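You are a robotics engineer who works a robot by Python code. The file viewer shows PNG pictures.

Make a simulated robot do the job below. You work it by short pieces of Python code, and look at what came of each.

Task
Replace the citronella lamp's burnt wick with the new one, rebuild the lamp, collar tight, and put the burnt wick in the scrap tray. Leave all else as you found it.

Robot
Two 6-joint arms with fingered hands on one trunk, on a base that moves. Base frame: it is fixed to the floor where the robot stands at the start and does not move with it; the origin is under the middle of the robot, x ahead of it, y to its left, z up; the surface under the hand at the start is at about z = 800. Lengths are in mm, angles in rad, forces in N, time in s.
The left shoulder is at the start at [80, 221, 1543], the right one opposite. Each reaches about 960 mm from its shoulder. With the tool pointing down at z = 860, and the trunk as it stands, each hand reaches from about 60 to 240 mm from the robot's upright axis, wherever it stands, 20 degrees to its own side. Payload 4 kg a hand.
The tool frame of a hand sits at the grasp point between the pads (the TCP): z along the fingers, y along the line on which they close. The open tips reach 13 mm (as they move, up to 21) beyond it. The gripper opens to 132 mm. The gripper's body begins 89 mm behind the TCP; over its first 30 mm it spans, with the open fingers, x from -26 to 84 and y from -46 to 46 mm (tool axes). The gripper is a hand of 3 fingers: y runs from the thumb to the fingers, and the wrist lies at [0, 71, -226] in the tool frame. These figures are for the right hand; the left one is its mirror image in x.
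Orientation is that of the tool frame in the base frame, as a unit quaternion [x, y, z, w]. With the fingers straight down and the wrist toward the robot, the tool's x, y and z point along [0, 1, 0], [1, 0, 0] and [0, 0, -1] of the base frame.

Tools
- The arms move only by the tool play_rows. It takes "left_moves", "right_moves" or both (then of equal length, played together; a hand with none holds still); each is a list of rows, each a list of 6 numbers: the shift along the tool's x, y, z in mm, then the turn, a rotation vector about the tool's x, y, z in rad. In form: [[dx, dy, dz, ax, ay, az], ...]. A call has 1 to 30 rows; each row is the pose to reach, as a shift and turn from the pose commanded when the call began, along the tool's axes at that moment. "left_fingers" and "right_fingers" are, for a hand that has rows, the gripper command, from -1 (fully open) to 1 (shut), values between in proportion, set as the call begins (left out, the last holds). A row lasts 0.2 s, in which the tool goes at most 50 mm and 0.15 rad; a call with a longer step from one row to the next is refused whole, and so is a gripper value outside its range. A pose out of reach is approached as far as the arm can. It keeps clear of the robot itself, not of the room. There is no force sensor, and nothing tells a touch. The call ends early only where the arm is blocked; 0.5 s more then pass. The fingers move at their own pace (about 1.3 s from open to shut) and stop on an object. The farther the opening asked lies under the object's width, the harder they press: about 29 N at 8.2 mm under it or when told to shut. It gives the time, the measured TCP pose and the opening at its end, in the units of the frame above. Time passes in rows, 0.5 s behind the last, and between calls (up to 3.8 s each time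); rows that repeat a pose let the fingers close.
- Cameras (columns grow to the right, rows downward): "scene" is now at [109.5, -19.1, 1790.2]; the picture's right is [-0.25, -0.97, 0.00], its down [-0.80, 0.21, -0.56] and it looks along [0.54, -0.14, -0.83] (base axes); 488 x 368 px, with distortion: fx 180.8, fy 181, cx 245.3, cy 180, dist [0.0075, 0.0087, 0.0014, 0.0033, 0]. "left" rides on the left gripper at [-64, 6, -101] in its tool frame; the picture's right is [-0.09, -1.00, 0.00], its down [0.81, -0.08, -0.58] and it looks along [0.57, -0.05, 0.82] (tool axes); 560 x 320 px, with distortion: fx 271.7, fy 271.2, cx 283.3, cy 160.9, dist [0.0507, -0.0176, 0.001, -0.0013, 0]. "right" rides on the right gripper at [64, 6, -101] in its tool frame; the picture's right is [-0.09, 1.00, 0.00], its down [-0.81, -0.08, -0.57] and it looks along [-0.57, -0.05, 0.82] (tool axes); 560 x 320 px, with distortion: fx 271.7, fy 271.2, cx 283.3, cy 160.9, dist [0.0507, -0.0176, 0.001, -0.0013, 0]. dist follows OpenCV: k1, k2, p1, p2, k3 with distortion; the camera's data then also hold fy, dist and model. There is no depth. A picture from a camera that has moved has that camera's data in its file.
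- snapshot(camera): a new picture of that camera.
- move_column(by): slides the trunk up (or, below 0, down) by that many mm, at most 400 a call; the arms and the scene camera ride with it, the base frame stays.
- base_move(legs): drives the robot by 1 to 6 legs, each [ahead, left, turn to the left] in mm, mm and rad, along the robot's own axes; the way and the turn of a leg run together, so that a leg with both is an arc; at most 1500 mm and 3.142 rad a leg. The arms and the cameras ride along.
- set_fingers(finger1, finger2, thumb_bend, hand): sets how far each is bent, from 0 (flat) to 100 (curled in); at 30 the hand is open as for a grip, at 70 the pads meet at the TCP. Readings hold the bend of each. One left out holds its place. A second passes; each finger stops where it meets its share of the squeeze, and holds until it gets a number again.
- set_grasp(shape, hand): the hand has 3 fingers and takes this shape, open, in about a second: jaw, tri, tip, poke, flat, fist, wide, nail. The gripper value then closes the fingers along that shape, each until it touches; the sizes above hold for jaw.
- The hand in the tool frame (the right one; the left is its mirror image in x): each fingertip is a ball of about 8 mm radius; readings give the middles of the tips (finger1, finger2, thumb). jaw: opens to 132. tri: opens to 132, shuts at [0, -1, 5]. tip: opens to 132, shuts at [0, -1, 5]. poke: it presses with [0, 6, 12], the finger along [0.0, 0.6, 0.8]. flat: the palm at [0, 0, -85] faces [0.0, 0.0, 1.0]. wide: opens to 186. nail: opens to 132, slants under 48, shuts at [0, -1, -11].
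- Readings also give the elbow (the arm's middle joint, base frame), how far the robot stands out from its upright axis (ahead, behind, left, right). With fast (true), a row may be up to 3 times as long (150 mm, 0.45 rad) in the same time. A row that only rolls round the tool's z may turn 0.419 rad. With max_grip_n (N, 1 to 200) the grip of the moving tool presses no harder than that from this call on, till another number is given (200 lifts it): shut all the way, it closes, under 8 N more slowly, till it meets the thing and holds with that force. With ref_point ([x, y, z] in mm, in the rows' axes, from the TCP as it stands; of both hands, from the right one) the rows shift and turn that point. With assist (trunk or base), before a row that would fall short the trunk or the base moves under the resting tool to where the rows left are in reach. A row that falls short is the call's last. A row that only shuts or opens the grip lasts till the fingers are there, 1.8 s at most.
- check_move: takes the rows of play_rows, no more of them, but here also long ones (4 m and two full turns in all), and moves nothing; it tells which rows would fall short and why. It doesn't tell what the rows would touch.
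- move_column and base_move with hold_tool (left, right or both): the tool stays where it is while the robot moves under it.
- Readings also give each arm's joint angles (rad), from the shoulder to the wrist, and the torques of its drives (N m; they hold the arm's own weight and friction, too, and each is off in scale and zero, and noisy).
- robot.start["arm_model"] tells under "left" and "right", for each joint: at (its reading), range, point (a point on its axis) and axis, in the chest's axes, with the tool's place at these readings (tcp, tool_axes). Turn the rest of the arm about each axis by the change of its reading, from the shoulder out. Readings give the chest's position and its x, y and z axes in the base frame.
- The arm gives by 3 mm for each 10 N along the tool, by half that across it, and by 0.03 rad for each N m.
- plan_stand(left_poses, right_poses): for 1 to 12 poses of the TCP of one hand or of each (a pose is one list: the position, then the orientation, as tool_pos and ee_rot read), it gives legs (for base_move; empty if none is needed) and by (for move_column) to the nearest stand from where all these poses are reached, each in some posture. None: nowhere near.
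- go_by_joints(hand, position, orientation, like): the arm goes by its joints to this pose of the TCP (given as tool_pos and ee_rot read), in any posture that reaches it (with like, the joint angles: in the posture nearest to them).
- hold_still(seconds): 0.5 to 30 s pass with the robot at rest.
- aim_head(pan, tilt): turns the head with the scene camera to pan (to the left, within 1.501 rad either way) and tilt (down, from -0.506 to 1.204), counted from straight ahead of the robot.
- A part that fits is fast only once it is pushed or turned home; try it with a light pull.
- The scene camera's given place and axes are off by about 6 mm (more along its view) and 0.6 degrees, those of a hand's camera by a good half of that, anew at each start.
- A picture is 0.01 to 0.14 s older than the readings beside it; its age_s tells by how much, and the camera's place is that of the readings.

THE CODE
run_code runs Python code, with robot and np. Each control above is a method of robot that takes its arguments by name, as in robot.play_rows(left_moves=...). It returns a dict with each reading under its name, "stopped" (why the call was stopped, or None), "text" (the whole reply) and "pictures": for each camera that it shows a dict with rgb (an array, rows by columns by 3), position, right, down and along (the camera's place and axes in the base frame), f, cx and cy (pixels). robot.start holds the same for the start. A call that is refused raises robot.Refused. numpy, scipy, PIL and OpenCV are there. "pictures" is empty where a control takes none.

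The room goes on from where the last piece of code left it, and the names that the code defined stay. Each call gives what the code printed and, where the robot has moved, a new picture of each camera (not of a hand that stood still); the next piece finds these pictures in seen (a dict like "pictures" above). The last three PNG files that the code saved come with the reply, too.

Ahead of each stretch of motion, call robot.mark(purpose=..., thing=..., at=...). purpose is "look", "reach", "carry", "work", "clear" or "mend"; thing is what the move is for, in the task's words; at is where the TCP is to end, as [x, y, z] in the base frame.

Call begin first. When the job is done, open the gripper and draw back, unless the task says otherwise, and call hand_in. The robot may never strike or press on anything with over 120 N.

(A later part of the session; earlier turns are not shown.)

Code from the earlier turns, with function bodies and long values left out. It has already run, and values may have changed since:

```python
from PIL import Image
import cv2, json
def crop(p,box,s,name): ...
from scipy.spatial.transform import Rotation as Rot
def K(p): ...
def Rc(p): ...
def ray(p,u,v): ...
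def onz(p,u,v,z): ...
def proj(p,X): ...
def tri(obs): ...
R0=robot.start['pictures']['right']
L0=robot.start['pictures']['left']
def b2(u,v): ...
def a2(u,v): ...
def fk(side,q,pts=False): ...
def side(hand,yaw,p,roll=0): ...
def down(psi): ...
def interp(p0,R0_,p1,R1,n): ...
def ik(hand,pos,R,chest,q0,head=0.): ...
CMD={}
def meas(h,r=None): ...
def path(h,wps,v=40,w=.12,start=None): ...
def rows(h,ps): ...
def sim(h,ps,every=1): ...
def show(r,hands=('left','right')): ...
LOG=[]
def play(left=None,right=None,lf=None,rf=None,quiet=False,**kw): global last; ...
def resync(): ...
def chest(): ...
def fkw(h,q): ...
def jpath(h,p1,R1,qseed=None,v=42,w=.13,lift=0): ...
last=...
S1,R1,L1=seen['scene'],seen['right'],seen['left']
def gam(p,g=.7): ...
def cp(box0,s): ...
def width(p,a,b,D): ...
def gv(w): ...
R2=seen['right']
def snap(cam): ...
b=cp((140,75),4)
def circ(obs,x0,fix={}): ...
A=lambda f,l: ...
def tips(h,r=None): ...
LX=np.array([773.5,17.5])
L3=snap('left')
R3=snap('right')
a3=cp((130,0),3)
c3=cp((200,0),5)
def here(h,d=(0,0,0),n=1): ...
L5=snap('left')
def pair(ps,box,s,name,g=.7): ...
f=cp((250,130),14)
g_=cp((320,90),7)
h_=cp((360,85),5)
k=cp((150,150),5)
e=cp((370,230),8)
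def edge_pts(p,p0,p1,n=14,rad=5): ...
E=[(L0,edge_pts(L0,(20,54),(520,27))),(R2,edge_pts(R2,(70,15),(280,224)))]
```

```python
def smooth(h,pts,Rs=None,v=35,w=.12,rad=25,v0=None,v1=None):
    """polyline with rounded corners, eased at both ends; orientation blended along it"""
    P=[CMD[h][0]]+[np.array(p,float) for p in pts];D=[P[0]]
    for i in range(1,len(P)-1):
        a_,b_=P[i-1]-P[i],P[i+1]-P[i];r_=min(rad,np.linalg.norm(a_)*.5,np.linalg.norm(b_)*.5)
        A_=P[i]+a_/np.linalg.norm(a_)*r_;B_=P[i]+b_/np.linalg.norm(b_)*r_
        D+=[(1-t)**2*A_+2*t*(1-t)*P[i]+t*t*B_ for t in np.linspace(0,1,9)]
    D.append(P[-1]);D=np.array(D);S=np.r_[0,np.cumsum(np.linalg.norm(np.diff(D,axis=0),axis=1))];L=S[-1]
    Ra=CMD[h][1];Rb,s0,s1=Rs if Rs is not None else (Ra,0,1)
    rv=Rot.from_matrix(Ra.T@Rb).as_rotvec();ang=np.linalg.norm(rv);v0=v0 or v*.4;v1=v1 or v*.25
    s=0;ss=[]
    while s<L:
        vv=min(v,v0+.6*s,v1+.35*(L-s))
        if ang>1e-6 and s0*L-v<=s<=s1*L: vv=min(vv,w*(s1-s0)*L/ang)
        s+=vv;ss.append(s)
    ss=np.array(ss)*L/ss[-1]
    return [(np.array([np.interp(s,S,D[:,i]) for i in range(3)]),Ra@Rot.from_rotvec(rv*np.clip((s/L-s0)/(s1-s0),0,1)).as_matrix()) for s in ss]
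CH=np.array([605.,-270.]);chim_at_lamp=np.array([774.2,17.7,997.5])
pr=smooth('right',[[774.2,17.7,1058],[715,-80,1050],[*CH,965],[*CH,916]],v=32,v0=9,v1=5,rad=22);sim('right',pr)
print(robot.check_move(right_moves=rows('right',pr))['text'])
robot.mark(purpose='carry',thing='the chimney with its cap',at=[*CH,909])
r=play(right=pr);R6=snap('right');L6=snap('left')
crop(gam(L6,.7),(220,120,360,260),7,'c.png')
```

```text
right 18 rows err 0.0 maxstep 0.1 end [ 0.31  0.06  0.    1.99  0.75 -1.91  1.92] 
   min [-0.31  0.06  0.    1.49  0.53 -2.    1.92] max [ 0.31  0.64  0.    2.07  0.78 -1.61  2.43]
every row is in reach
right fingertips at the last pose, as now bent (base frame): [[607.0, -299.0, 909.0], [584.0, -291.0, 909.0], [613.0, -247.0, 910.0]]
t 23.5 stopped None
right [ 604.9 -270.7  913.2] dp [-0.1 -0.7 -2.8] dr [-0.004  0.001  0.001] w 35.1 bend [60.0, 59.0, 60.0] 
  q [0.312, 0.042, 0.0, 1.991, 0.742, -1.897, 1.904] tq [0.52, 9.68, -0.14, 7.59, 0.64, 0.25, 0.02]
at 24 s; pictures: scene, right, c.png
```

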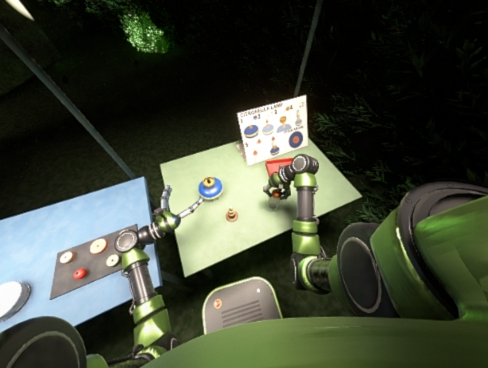

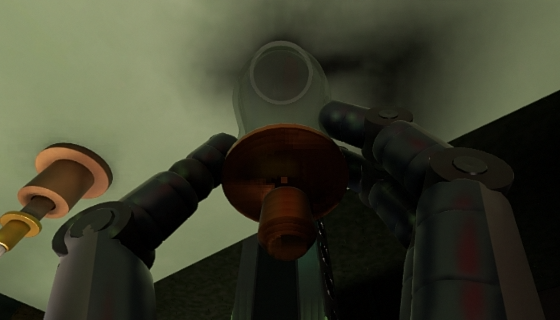

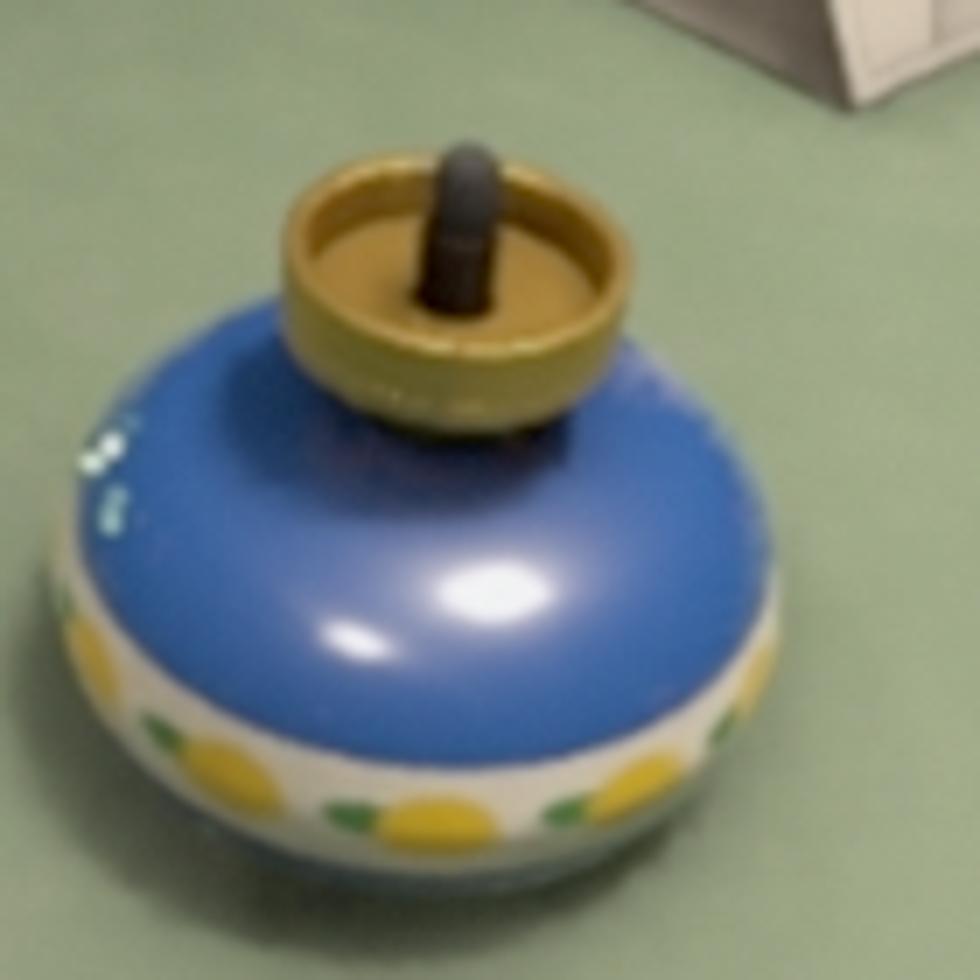

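```python
crop(gam(R6,.6),(0,130,130,270),8,'a.png')
crop(gam(R6,.5),(215,20,345,150),7,'b.png')
```

```text
at 24 s; pictures: a.png, b.png
```

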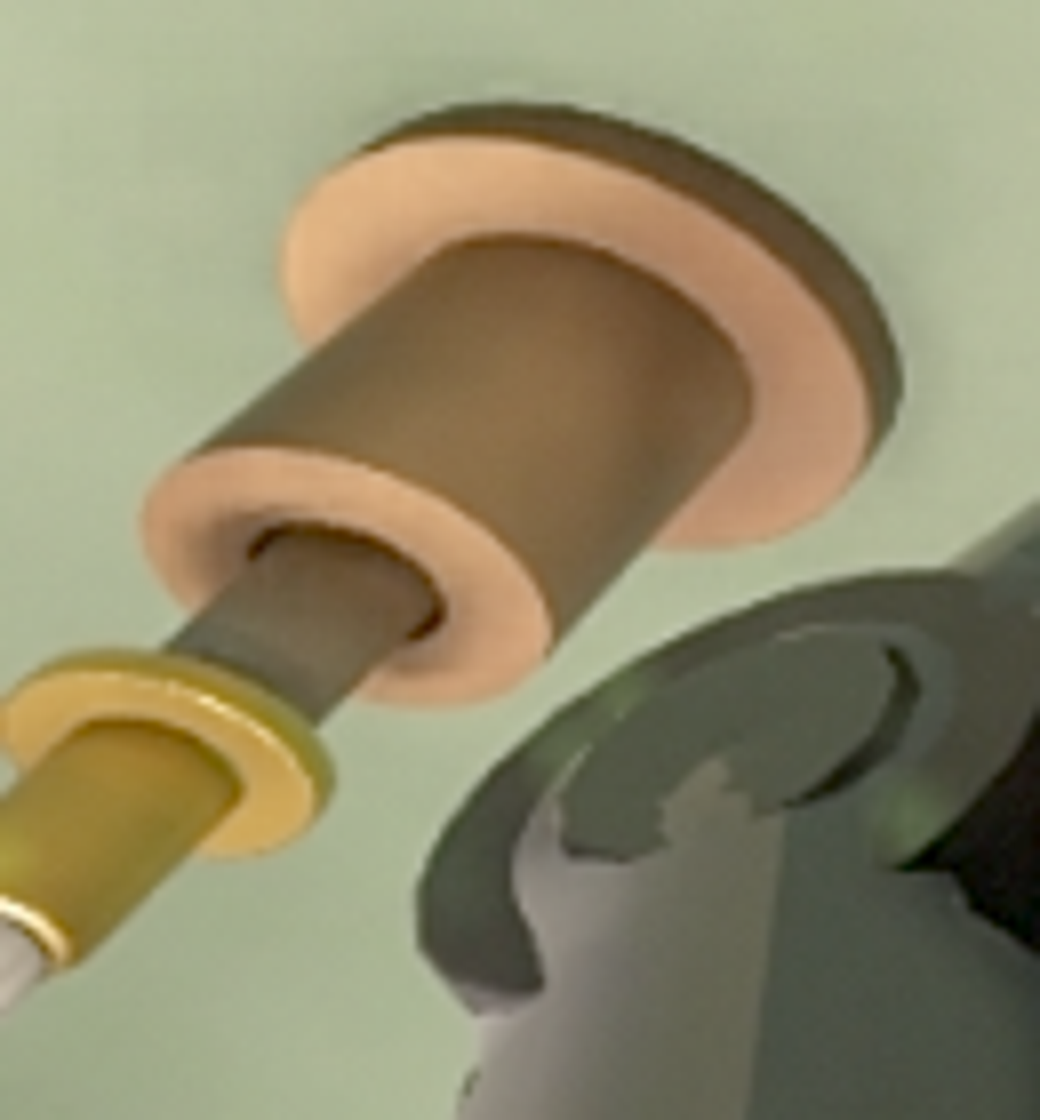

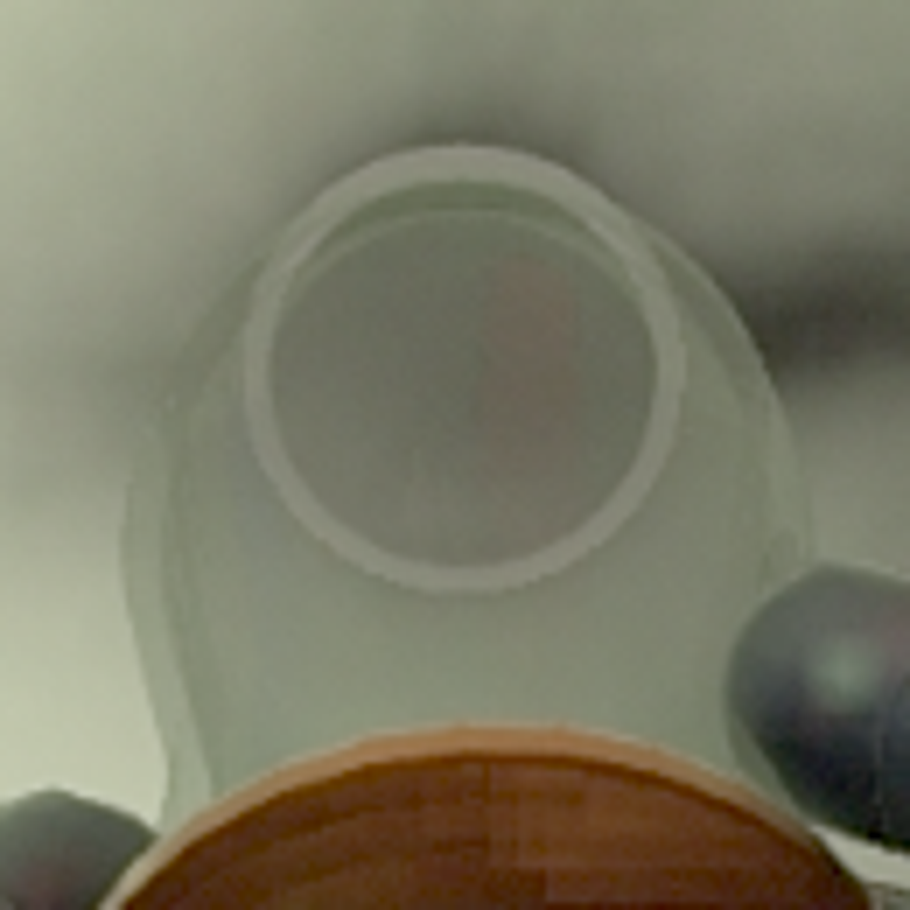

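```python
m=cp((0,130),8);n_=cp((345,80),14);o_=cp((215,20),7)
t6=(R6,A(m,[(281,260),(320,180),(470,133),(650,175),(800,285),(870,415),(820,510),(700,549)]));t2=(R2,A(n_,[(132,420),(185,272),(300,165),(450,120),(580,150),(170,525),(280,607)]));t1=(L1,A(e,[(195,380),(230,283),(320,248),(215,465),(260,535),(305,585)]))
b6=(R6,A(m,[(420,118),(520,101),(680,140),(820,245),(903,385)]));b2_=(R2,A(n_,[(114,390),(170,250),(300,137),(450,96)]));b1=(L1,A(e,[(179,400),(208,505),(298,608),(250,565)]))
for nm,ob in [('top62',[t6,t2]),('top61',[t6,t1]),('top621',[t6,t2,t1]),('bot62',[b6,b2_]),('bot621',[b6,b2_,b1])]: print(nm,circ(ob,[608,-58,806,30]))
hx=circ([t6,t2],[608,-58,806,30])[0];fx={'x':hx[0],'y':hx[1]}
print('post top',circ([(R6,A(m,[(140,520),(180,462),(260,446),(400,480),(510,565),(553,645),(500,698),(420,709)]))],[0,0,850,17],fx))
print('hole',circ([(R6,A(m,[(247,550),(300,519),(390,548),(447,610)]))],[0,0,850,8],fx))
print('flange',circ([(R6,A(m,[(5,705),(110,668),(230,700),(313,790),(280,845),(225,857)]))],[0,0,870,11],fx))
print('ferrule base',circ([(R6,A(m,[(85,728),(140,719),(205,748),(240,790)]))],[0,0,870,6],fx))
print('ferrule top',circ([(R6,A(m,[(0,897),(45,918),(74,955)]))],[0,0,885,6],fx))
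print('wick body',width(R6,m(200,612),m(345,698),np.hypot(*(hx[:2]-R6['position'][:2]))))
o,d=ray(R2,*n_(672,800));print('tip',o+d*np.hypot(*(hx[:2]-o[:2]))/np.hypot(*d[:2]))
footR=A(o_,[(243,370),(686,370),(465,143),(465,596),(310,208),(620,208),(315,535),(615,535)])
for r_ in (22.5,23,23.5,24): print('foot',circ([(R6,footR)],[605,-270,810,23],{'r':r_}))
print(meas('right')[0])
```

```text
top62 (array([604.3 , -58.02, 812.85,  29.71]), 1.15)
top61 (array([604.4 , -57.06, 813.  ,  30.44]), 1.6)
top621 (array([604.94, -57.57, 812.78,  30.26]), 1.51)
bot62 (array([603.58, -56.29, 807.25,  31.33]), 1.08)
bot621 (array([604.  , -56.98, 809.98,  32.68]), 1.08)
post top (array([604.3 , -58.02, 850.64,  17.72]), 1.03)
hole (array([604.3 , -58.02, 850.35,   8.38]), 0.83)
flange (array([604.3 , -58.02, 873.76,  12.31]), 1.04)
ferrule base (array([   604.3 ,    -58.02, -45922.81,  80735.34]), 1.82)
ferrule top (array([   604.3 ,    -58.02, -77747.67, 154930.68]), 1.34)
wick body az 103.78 dia 13.8 z 860.1 861.1
tip [604.168 -57.476 899.167]
foot (array([ 607.67, -270.61,  821.53,   22.5 ]), 0.17)
foot (array([ 606.46, -270.01,  817.23,   23.  ]), 0.17)
foot (array([ 605.25, -269.4 ,  812.92,   23.5 ]), 0.17)
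foot (array([ 604.04, -268.8 ,  808.61,   24.  ]), 0.17)
[ 604.9 -270.7  913.2]
at 24 s; pictures: none, as the robot has not moved
```

```python
r=play(right=path('right',[([*CH,908],None,2)]));print(r['right_fingertips'])
R7=snap('right');pair([R6,R7],(0,20,380,290),2,'a.png',.55)
def track(p,q,box):
    A_=gam(p,.6).mean(2).astype(np.float32);B_=gam(q,.6).mean(2).astype(np.float32);x0,y0,x1,y1=box
    T=A_[y0:y1,x0:x1];res=cv2.matchTemplate(B_,T,cv2.TM_CCOEFF_NORMED);_,mx,_,loc=cv2.minMaxLoc(res)
    W=np.array([[1,0,loc[0]],[0,1,loc[1]]],np.float32)
    try: cc,W=cv2.findTransformECC(T,B_,W,cv2.MOTION_TRANSLATION,(3,100,1e-5),None,1)
    except Exception as ex: cc=-1
    return np.array([W[0,2]-x0,W[1,2]-y0]).round(2),round(cc,2)
print('holder',track(R6,R7,(40,138,116,195)),'cap',track(R6,R7,(235,120,335,200)),'foot',track(R6,R7,(245,35,318,108)))
print('per 8mm',proj(R6,[604,-58,812+8])-proj(R6,[604,-58,812]))
```

```text
t 24.6 stopped None
right [ 606.  -271.1  908.2] dp [ 1.  -1.1  0.2] dr [-0.002 -0.002  0.001] w 35.2 bend [60.0, 59.0, 60.0] 
  q [0.314, 0.038, 0.0, 1.979, 0.74, -1.885, 1.89] tq [0.53, 6.91, -0.92, 5.13, 0.07, -0.01, -0.08]
[[11.7, 25.2, 4.7], [-11.2, 26.0, 5.3], [0.0, -25.5, 4.2]]
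holder (array([-3.18,  3.52], dtype=float32), 0.98) cap (array([-0.55,  0.4 ], dtype=float32), 0.98) foot (array([0.05, 0.99], dtype=float32), 0.96)
per 8mm [[-5.741  5.468]]
at 25 s; pictures: scene, right, a.png
```

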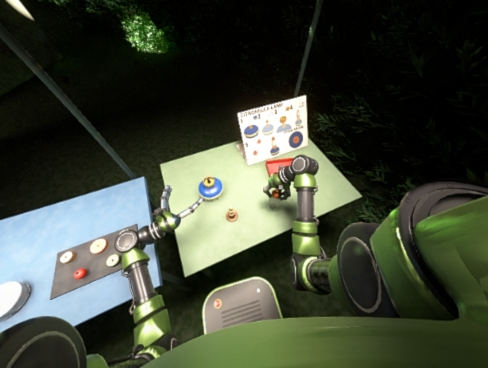

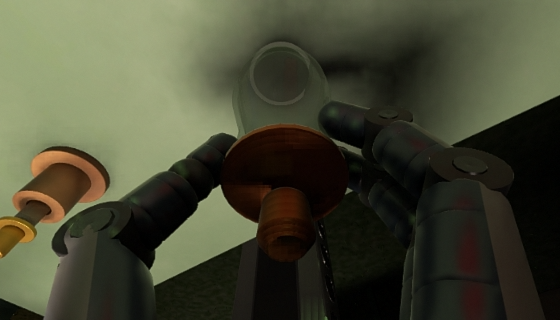

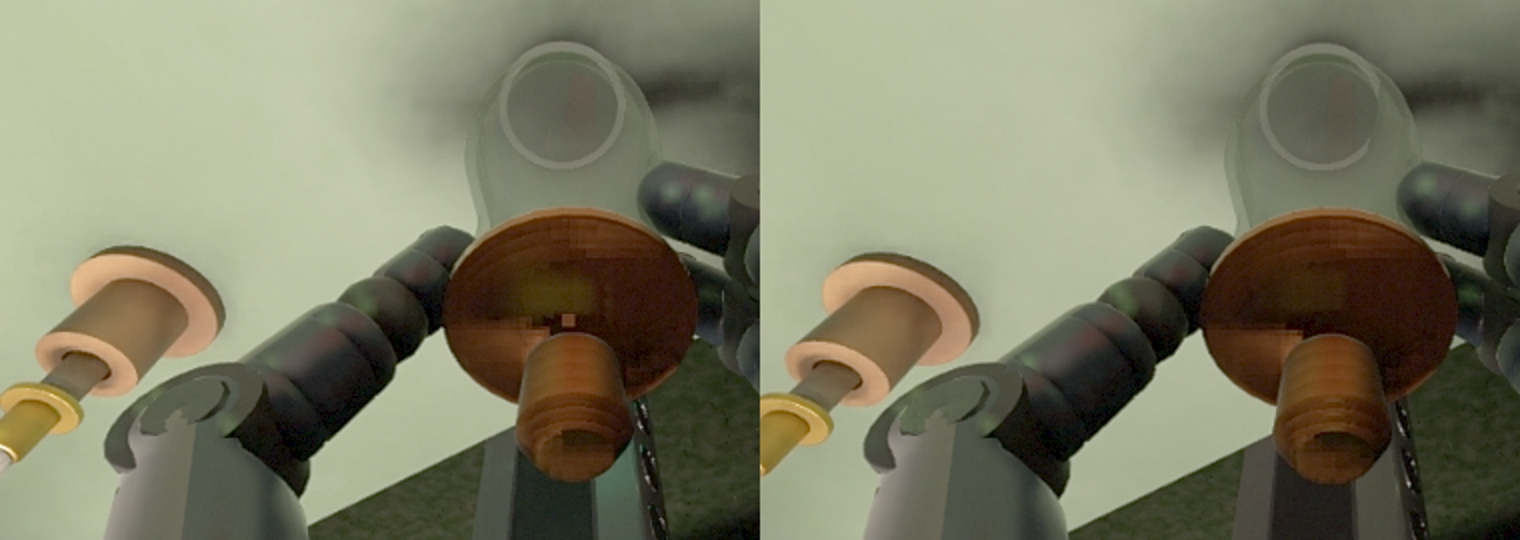

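```python
chim_on_table=np.array([*CH,910.])
q_=cp((220,120),7);fx={'x':774,'y':17.3}
print('band top',circ([(L6,A(q_,[(85,560),(130,645),(250,730),(450,768),(620,735),(740,650),(772,570)]))],[774,17,850,63],fx))
print('band bot',circ([(L6,A(q_,[(55,600),(170,770),(300,850),(450,872),(600,840),(740,740)]))],[774,17,835,63],fx))
print('collar top',circ([(L6,A(q_,[(283,245),(633,275),(460,358),(350,325),(570,343),(390,155),(560,180)]))],[774,17,903,28],fx))
print('collar inner',circ([(L6,A(q_,[(305,240),(612,275),(460,341),(360,315),(560,326),(400,172),(550,197)]))],[774,17,903,24],fx))
print('collar floor',circ([(L6,A(q_,[(318,258),(360,223),(415,208),(510,217),(570,250),(595,283)]))],[774,17,893,24],{**fx,'r':24.3}))
print('collar bottom',circ([(L6,A(q_,[(283,325),(330,390),(450,432),(560,412),(612,355)]))],[774,17,885,28],{**fx,'r':27.5}))
def overlay(p,circles,box,s,name,g=.7,pts=()):
    im=Image.fromarray(gam(p,g)).crop(box);im=np.array(im.resize((int(im.width*s),int(im.height*s)),Image.BICUBIC));t=np.linspace(0,2*np.pi,90)
    for x,y,z,r_ in circles:
        C=(proj(p,np.c_[x+r_*np.cos(t),y+r_*np.sin(t),np.full(90,z)])-box[:2]+.5)*s
        cv2.polylines(im,[np.round(C).astype(np.int32)],True,(255,0,255),1,cv2.LINE_AA)
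    for X in pts:
        C=(proj(p,X)[0]-box[:2]+.5)*s;cv2.drawMarker(im,tuple(int(v) for v in C),(0,255,255),cv2.MARKER_CROSS,12)
    Image.fromarray(im).save(name)
crop(gam(L6,.6),(250,130,320,200),14,'a.png')
```

```text
band top (array([774.  ,  17.3 , 847.83,  61.46]), 0.35)
band bot (array([774.  ,  17.3 , 829.32,  64.98]), 0.83)
collar top (array([774.  ,  17.3 , 901.79,  28.89]), 0.59)
collar inner (array([774.  ,  17.3 , 901.19,  24.88]), 0.47)
collar floor (array([774.  ,  17.3 , 893.57,  24.3 ]), 0.65)
collar bottom (array([774. ,  17.3, 886. ,  27.5]), 0.43)
at 25 s; pictures: a.png
```

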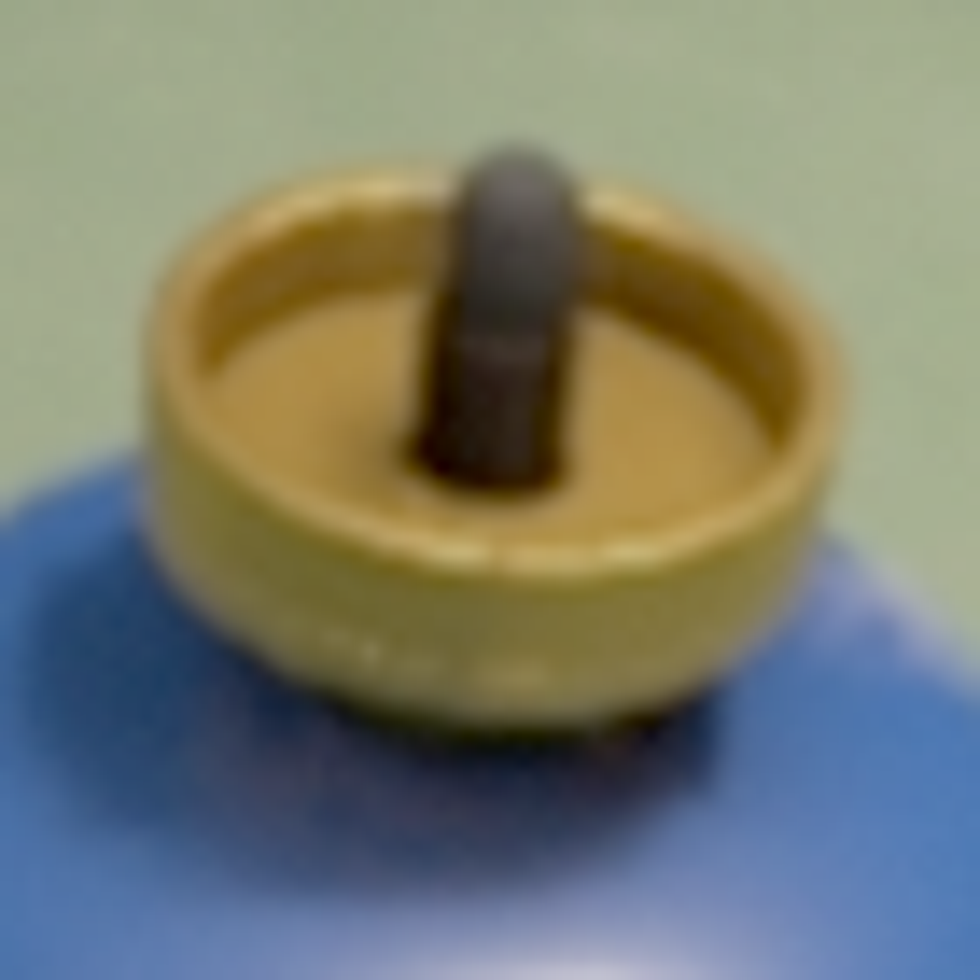

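```python
p3=np.array([771.6,17.4,996.5]);Rt=down(-110)
def intool(p,uv,xpl,p0,R):
    o,d=ray(p,*uv);o=R.T@(o-p0);d=R.T@d;return (o+d*(xpl-o[0])/d[0]).round(1)
for nm,uv,x in [('thumb knuckle outer',(112,45),0),('thumb knuckle c',(180,45),0),('thumb dist outer',(175,255),0),('finger knuckle outer',(932,85),-20),('finger knuckle c',(885,100),-20),('finger dip outer',(850,295),-20)]: print(nm,intool(L3,c3(*uv),x,p3,Rt))
ch,hd=chest()
for yaw,pt in [(-30,8),(-25,8),(-35,8)]:
    R=side('left',yaw,pt);P=np.array([774,17.3,840])-5*R[:,2]
    q,e_=ik('left',P,R,ch,last['left_joint angles']);print(yaw,pt,q.round(2),round(e_,1),(fk('left',q,True)[2][[3,5]]+ch).round())
q=np.array([-.33,.5,0,1.3,.5,-1.3,2.3])
for psi in range(-150,1,10):
    q,e_=ik('right',[774,17.3,901],down(psi),ch,q);print(psi,q.round(2),round(e_,1))
```

```text
thumb knuckle outer [  0.  -65.4 -47.6]
thumb knuckle c [  0.  -55.3 -48.3]
thumb dist outer [  0.  -56.6 -17.9]
finger knuckle outer [-20.   63.6 -52.1]
finger knuckle c [-20.   55.8 -49.6]
finger dip outer [-20.   59.  -19.3]
-30 8 [-0.07  0.13  0.    1.1   1.61 -1.14 -0.23] 0.0 [[ 302.  215. 1022.]
 [ 612.  193.  872.]]
-25 8 [-0.11  0.09  0.    1.15  1.65 -1.02 -0.23] 0.0 [[ 287.  213. 1019.]
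 [ 597.  178.  872.]]
-35 8 [-0.04  0.17  0.    1.04  1.57 -1.26 -0.25] 0.0 [[ 320.  217. 1026.]
 [ 628.  206.  872.]]
-150 [-0.39  0.45  0.    1.41  0.1  -1.16  3.  ] 0.0
-140 [-0.37  0.45  0.    1.39  0.23 -1.19  2.8 ] 0.0
-130 [-0.35  0.47  0.    1.37  0.35 -1.23  2.6 ] 0.0
-120 [-0.33  0.49  0.    1.34  0.46 -1.3   2.42] 0.0
-110 [-0.31  0.51  0.    1.29  0.55 -1.37  2.24] 0.0
-100 [-0.3   0.55  0.    1.24  0.62 -1.45  2.08] 0.0
-90 [-0.29  0.58  0.    1.18  0.66 -1.54  1.92] 0.0
-80 [-0.29  0.62  0.    1.11  0.7  -1.63  1.77] 0.0
-70 [-0.29  0.66  0.    1.04  0.71 -1.71  1.61] 0.0
-60 [-0.29  0.71  0.    0.96  0.7  -1.8   1.46] 0.0
-50 [-0.3   0.76  0.    0.87  0.67 -1.87  1.3 ] 0.0
-40 [-0.31  0.81  0.    0.78  0.62 -1.94  1.13] 0.0
-30 [-0.32  0.86  0.    0.68  0.55 -1.99  0.95] 0.0
-20 [-0.33  0.92  0.    0.57  0.47 -2.02  0.77] 0.0
-10 [-0.35  0.98  0.    0.45  0.37 -2.03  0.58] 0.0
0 [-0.36  1.07  0.    0.26  0.25 -1.99  0.39] 0.0
at 25 s; pictures: none, as the robot has not moved
```

```python
LX=np.array([774,17.3]);RF=side('left',-33,8);PF=np.array([*LX,839.5])-5*RF[:,2]
robot.mark(purpose='clear',thing='the chimney with its cap',at=[*CH,995])
r=play(right=here('right',(0,0,1),1)+here('right',(0,0,2),2)+here('right',(0,0,6))+here('right',(0,0,22))+here('right',(0,0,50))+here('right',(0,0,80)),rf=gv(76))
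print(r['right_fingertips'])
robot.mark(purpose='reach',thing='the collar and the font',at=[*LX,901])
r=robot.set_grasp(shape='wide',hand='left');last=r;print(r['left_fingertips'],r['left_grip_width'])
pr=smooth('right',[[615,-255,1003],[740,-40,990],[773.5,17.5,965],[773.5,17.5,945]],Rs=(down(-143),.1,.85),v=32);sim('right',pr)
pl=smooth('left',[PF-100*RF[:,2]+[0,0,5],PF-70*RF[:,2]],Rs=(RF,0,.8),v=26);sim('left',pl)
print(robot.check_move(right_moves=rows('right',pr))['text']);print(robot.check_move(left_moves=rows('left',pl))['text'])
```

```text
t 27.0 stopped None
right [ 604.3 -271.2  967.4] dp [ -0.7  -1.2 -20.6] dr [-0.004 -0.001  0.001] w 75.8 bend [47.0, 47.0, 47.0] 
  q [0.312, 0.103, 0.0, 2.093, 0.787, -2.014, 2.025] tq [0.48, 9.47, -1.43, 6.71, 0.38, 0.25, -0.05]
[[11.6, 45.8, 5.7], [-11.4, 46.5, 4.9], [0.3, -47.4, 4.1]]
[[-12.1, 102.4, -11.9], [11.3, 102.1, -11.5], [-0.5, -101.8, -13.7]] 186.2
right 14 rows err 7.6 maxstep 0.1 end [-0.37  0.48  0.    1.49  0.18 -1.29  2.88] 
   min [-0.37  0.17  0.    1.49  0.18 -2.04  2.12] max [ 0.29  0.48  0.    2.12  0.81 -1.29  2.89]
left 10 rows err 0.0 maxstep 0.09 end [ 0.05 -0.03  0.    1.31  1.53 -1.31 -0.17] 
   min [ 0.05 -0.21  0.    1.31  1.51 -1.57 -0.17] max [ 0.26 -0.03  0.    1.85  1.56 -1.31  0.08]
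every row is in reach
right fingertips at the last pose, as now bent (base frame): [[745.0, -20.0, 920.0], [730.0, -1.0, 920.0], [812.0, 45.0, 921.0]]
every row is in reach
left fingertips at the last pose, as now bent (base frame): [[759.0, 149.0, 863.0], [756.0, 151.0, 839.0], [645.0, -21.0, 851.0]]
at 28 s; pictures: scene, right, left
```

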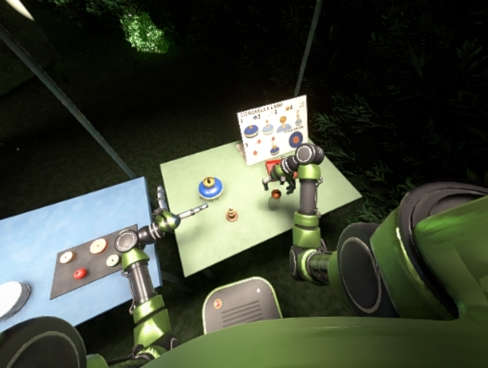

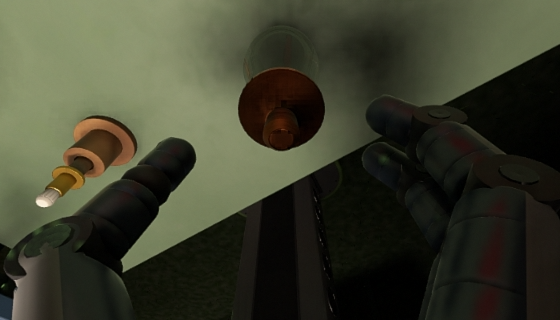

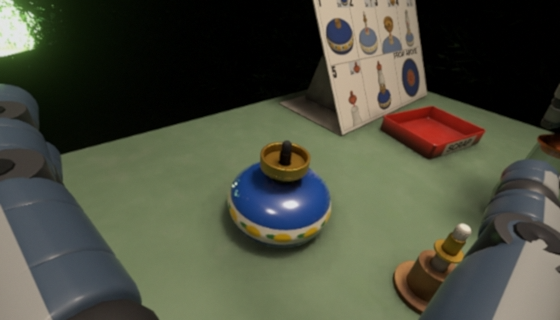

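```python
R8,L7=seen['right'],seen['left']
print(LOG[-1]['text'][:400])
t=robot.check_move(right_moves=[[0,0,0,0,0,0]])['text'];print(t,tips('right').round(1))
crop(gam(R8,.6),(20,105,150,220),8,'a.png');crop(gam(L7,.7),(385,210,485,320),9,'b.png')
```

```text
time_s: 27.0
left_tool_pos: [653.7, 115.9, 1007.5]
left_ee_rot: [0.214, 0.674, -0.213, 0.675]
left_grip_width: 132.1
left_shape: jaw
left_bend: [30.0, 30.0, 30.0]
left_fingertips: [[-12.1, 74.0, 5.7], [11.4, 74.4, 4.8], [0.2, -74.6, 3.5]]
left_joint angles: [0.276, -0.222, 0.0, 1.871, 1.573, -1.587, 0.075]
left_joint torques: [1.21, 3.69, -0.01, 6.66, 1.21, -0.17, -0.16]
left_elbow: [173.1, 207.4,
every row is in reach
right fingertips at the last pose, as now bent (base frame): [[600.0, -317.0, 962.0], [577.0, -309.0, 962.0], [621.0, -226.0, 963.0]] [[ 599.5 -318.1  961.8]
 [ 577.6 -311.   962.5]
 [ 620.6 -226.7  963. ]]
at 28 s; pictures: scene, a.png, b.png
```

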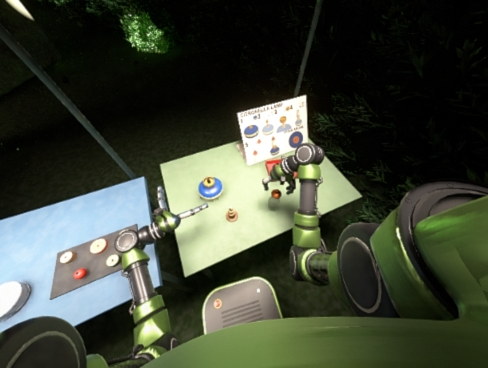

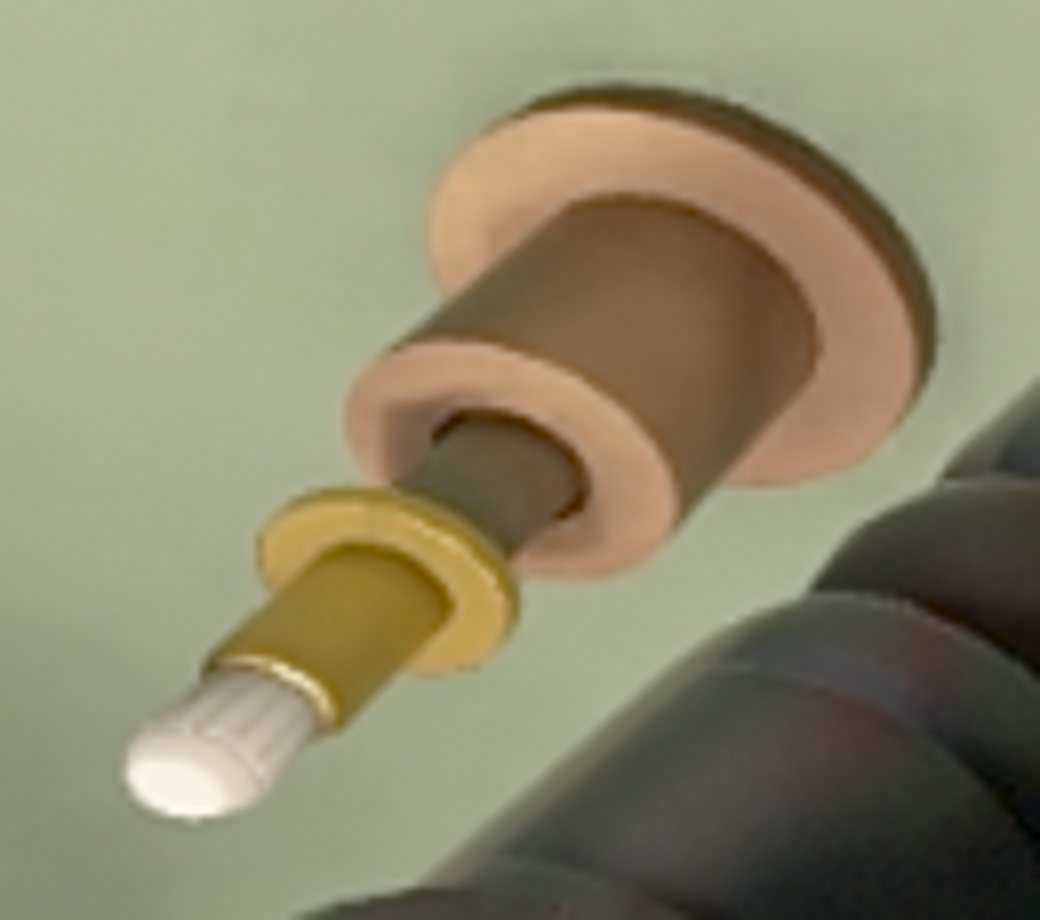

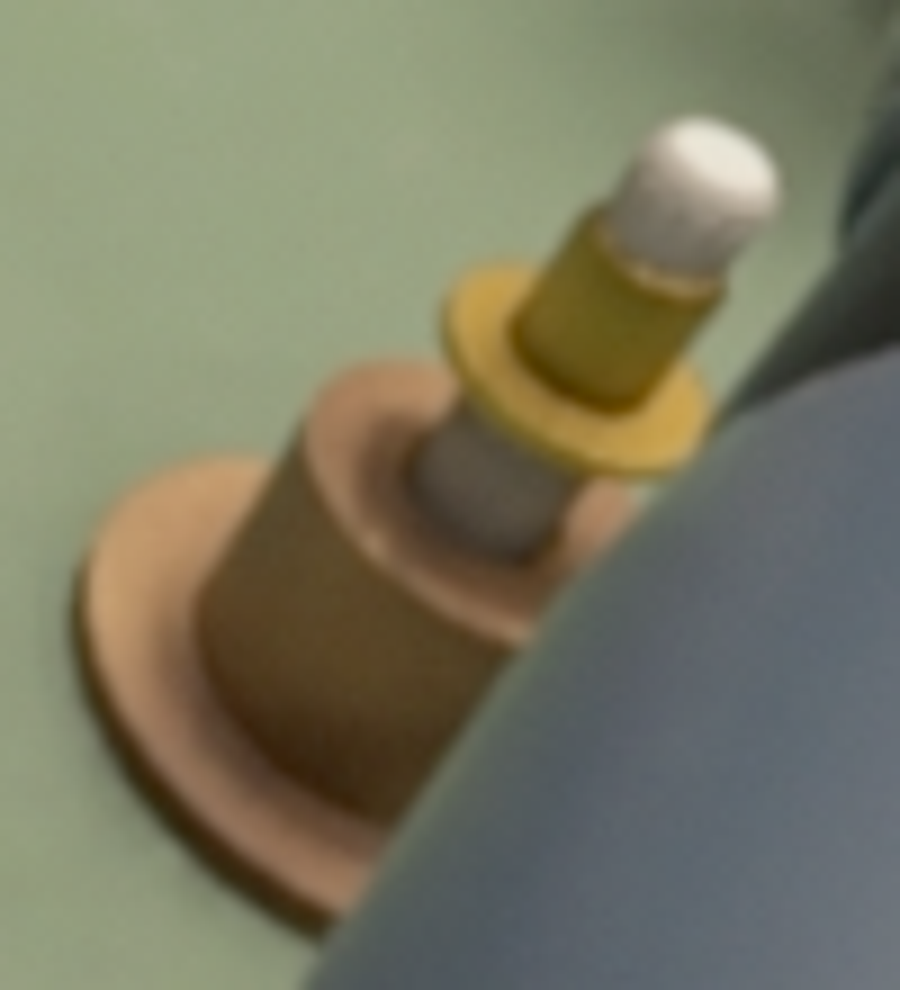

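```python
m8=cp((20,105),8);l7=cp((385,210),9)
fl8=(R8,A(m8,[(258,555),(295,512),(365,497),(450,525),(508,600),(485,660),(435,676)]));fl7=(L7,A(l7,[(446,320),(495,264),(480,390),(560,447),(640,466),(700,440),(712,410)]))
print('flange',circ([fl8,fl7],[605,-58,874,12]))
print('post',circ([(R8,A(m8,[(346,410),(390,352),(470,338),(580,378),(660,460),(678,520),(640,568),(580,579)])),(L7,A(l7,[(303,440),(335,380),(395,362),(345,520),(430,600),(520,643)]))],[605,-58,850,17]))
print('base',circ([(R8,A(m8,[(428,230),(480,135),(600,103),(740,145),(860,240),(918,350),(880,450),(780,487)])),(L7,A(l7,[(86,590),(130,497),(230,457),(130,730),(230,845),(335,910)]))],[605,-58,812,30]))
print('sleeve top',circ([(R8,A(m8,[(205,672),(245,657),(305,680),(338,722)])),(L7,A(l7,[(590,212),(620,265),(680,295),(725,290)]))],[605,-58,889,7]))
print('sleeve bot',circ([(R8,A(m8,[(325,556),(370,546),(425,570),(454,612)])),(L7,A(l7,[(512,335),(545,383),(600,410),(635,402)]))],[605,-58,874,7]))
print('tip',tri([(R8,*m8(180,785)),(L7,*l7(720,160))]))
CMD['right']=(np.array([604.9,-270.1,967.4]),meas('right')[1])
pr=smooth('right',[[635,-272,985],[672,-215,1000],[750,-30,985],[773.5,17.5,965],[773.5,17.5,945]],Rs=(down(-143),.0,.5),v=32);sim('right',pr)
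for p,R in pr[:7]: print(p.round(),(p+R@[0,-47,13]).round(),(p+R@[12,46,13]).round(),(p+R@[-12,46,13]).round())
print(robot.check_move(right_moves=rows('right',pr))['text'])
```

```text
flange (array([605.26, -55.67, 871.81,  12.44]), 2.42)
post (array([604.56, -56.77, 849.69,  18.87]), 1.71)
base (array([604.4 , -56.59, 813.14,  30.9 ]), 1.64)
sleeve top (array([612.07, -74.57, 889.21,  20.94]), 1.72)
sleeve bot (array([603.53, -56.76, 886.91,  21.03]), 1.58)
tip (array([605.286, -55.916, 903.872]), [array([-3.1, -2. ]), array([3.3, 1.6])])
right 14 rows err 0.0 maxstep 0.12 end [-0.37  0.48  0.    1.49  0.18 -1.29  2.88] 
   min [-0.37  0.15  0.    1.49  0.18 -2.    2.07] max [ 0.3   0.49  0.    2.07  0.78 -1.29  2.89]
[ 616. -271.  974.] [ 634. -227.  961.] [ 610. -318.  961.] [ 587. -309.  961.]
[ 633. -268.  984.] [ 654. -226.  970.] [ 624. -315.  971.] [ 603. -305.  971.]
[ 653. -245.  992.] [ 677. -205.  979.] [ 639. -290.  979.] [ 618. -278.  979.]
[ 669. -218.  998.] [ 697. -181.  985.] [ 651. -262.  985.] [ 632. -248.  985.]
[ 683. -190.  998.] [ 715. -155.  985.] [ 660. -232.  985.] [ 643. -215.  985.]
[ 695. -160.  996.] [ 730. -129.  983.] [ 669. -200.  983.] [ 653. -182.  983.]
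[ 707. -131.  993.] [ 745. -103.  980.] [ 678. -168.  980.] [ 663. -149.  980.]
every row is in reach
right fingertips at the last pose, as now bent (base frame): [[745.0, -20.0, 941.0], [731.0, -1.0, 941.0], [812.0, 45.0, 943.0]]
at 28 s; pictures: scene
```

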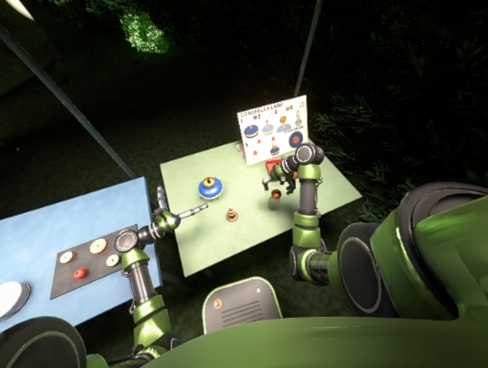

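```python
print(robot.check_move(left_moves=[[0,0,0,0,0,0]])['text'],tips('left').round(1))
robot.mark(purpose='reach',thing='the collar and the font',at=[*LX,901])
r=play(left=pl,right=pr,lf=1-2*160/186);print(r['left_fingertips'])
R9=snap('right');L8=snap('left')
crop(gam(R9,.6),(150,0,410,200),4,'a.png');crop(gam(L8,.7),(0,0,560,320),2,'b.png')
```

```text
every row is in reach
left fingertips at the last pose, as now bent (base frame): [[702.0, 205.0, 1020.0], [702.0, 205.0, 996.0], [583.0, 38.0, 1007.0]] [[ 702.9  206.5 1019.8]
 [ 703.1  206.   996.4]
 [ 583.9   40.5 1007.8]]
t 31.9 stopped None
left [712.1  57.2 849. ] dp [ 0.4 -0.6 -0.9] dr [ 0.001  0.    -0.   ] w 160.4 bend [17.0, 17.0, 31.0] 
  q [0.049, -0.031, 0.0, 1.309, 1.536, -1.309, -0.188] tq [0.87, 7.51, 0.19, 6.01, 1.12, -0.42, -0.14]
right [774.   16.2 948.1] dp [ 0.5 -1.3  3.1] dr [ 0.005 -0.003 -0.001] w 75.7 bend [47.0, 47.0, 47.0] 
  q [-0.37, 0.463, 0.0, 1.511, 0.187, -1.292, 2.882] tq [0.87, 16.67, -0.57, 7.49, 0.3, 0.2, -0.08]
[[-11.8, 88.2, -3.3], [12.1, 88.8, -3.8], [-0.3, -89.4, -5.2]]
at 32 s; pictures: scene, right, left, a.png, b.png
```

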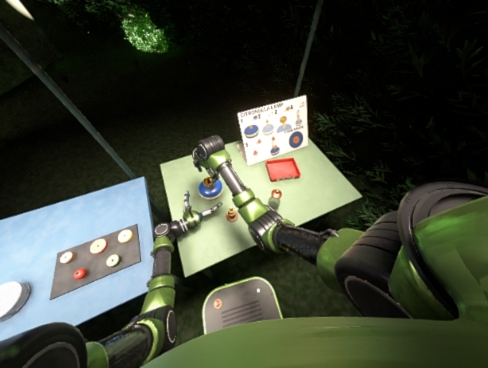

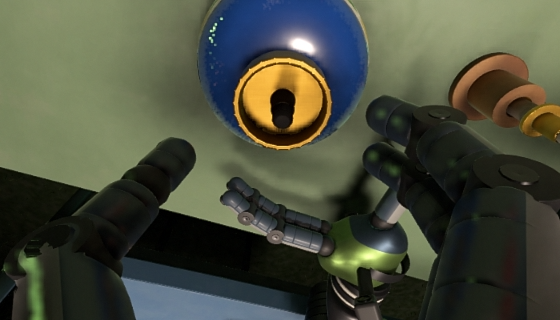

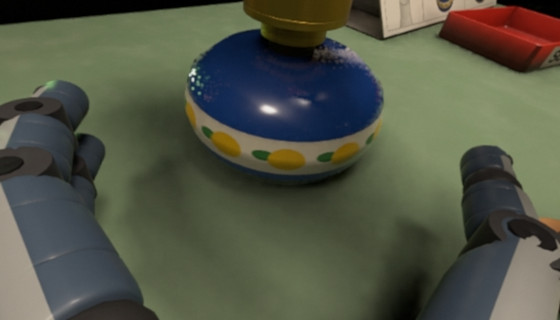

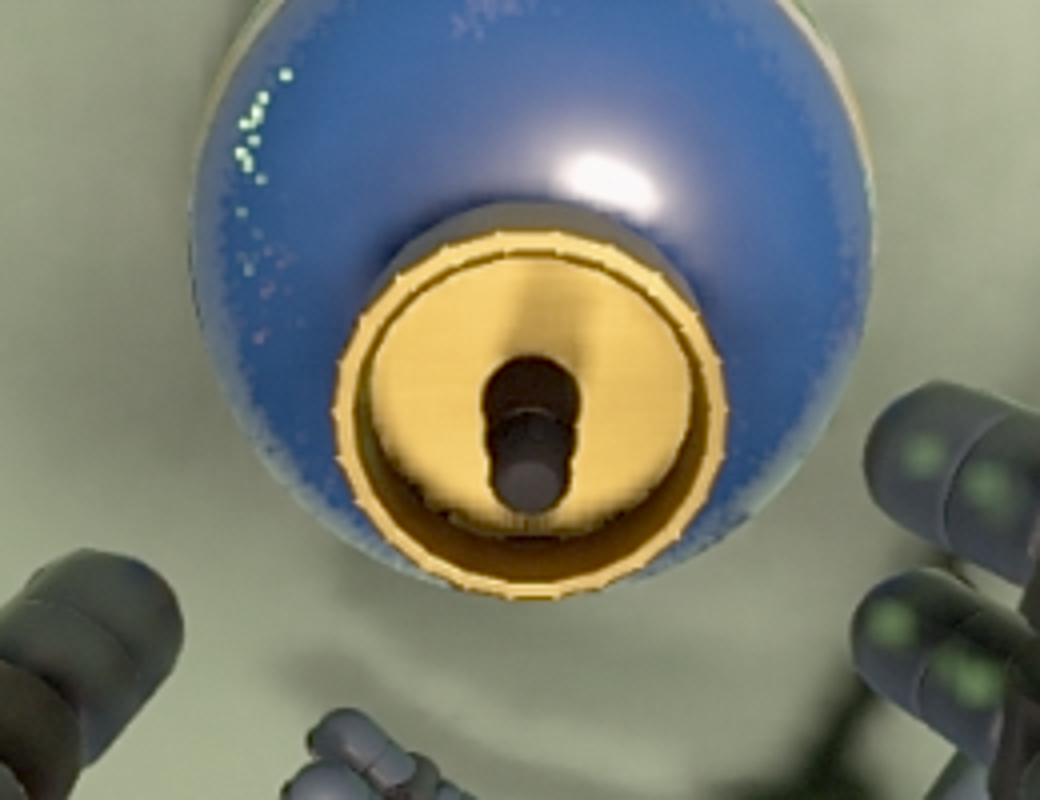

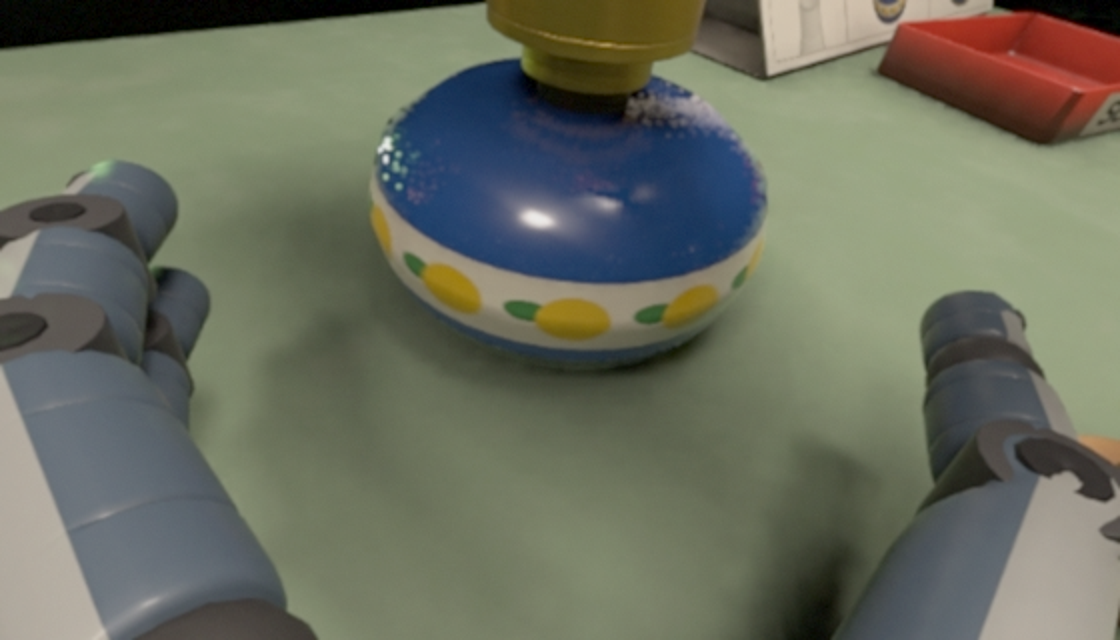

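```python
from scipy.ndimage import map_coordinates
r9=cp((150,0),4);l8=cp((0,0),2)
crop(gam(R9,.6),(440,45,560,150),8,'a.png');crop(gam(L8,.6),(230,0,370,70),8,'b.png')
col9=A(r9,[(334,415),(728,412),(530,229),(530,601),(392,282),(668,282),(392,545),(670,545)])
print(circ([(R9,col9)],[774,17,903,28],{'r':28.2}))
print('band',circ([(L8,A(l8,[(378,185),(420,235),(500,270),(590,283),(690,270),(750,238)]))],[774,17,848,62],{'r':61.5}),circ([(L8,A(l8,[(385,250),(440,310),(520,343),(590,351),(660,342),(720,312)]))],[774,17,829,62],{'x':774,'y':17.3}))
```

```text
(array([773.9 ,  16.71, 902.95,  28.2 ]), 0.21)
band (array([775.15,  14.72, 843.88,  61.5 ]), 0.37) (array([774.  ,  17.3 , 821.79,  61.21]), 1.8)
at 32 s; pictures: a.png, b.png
```

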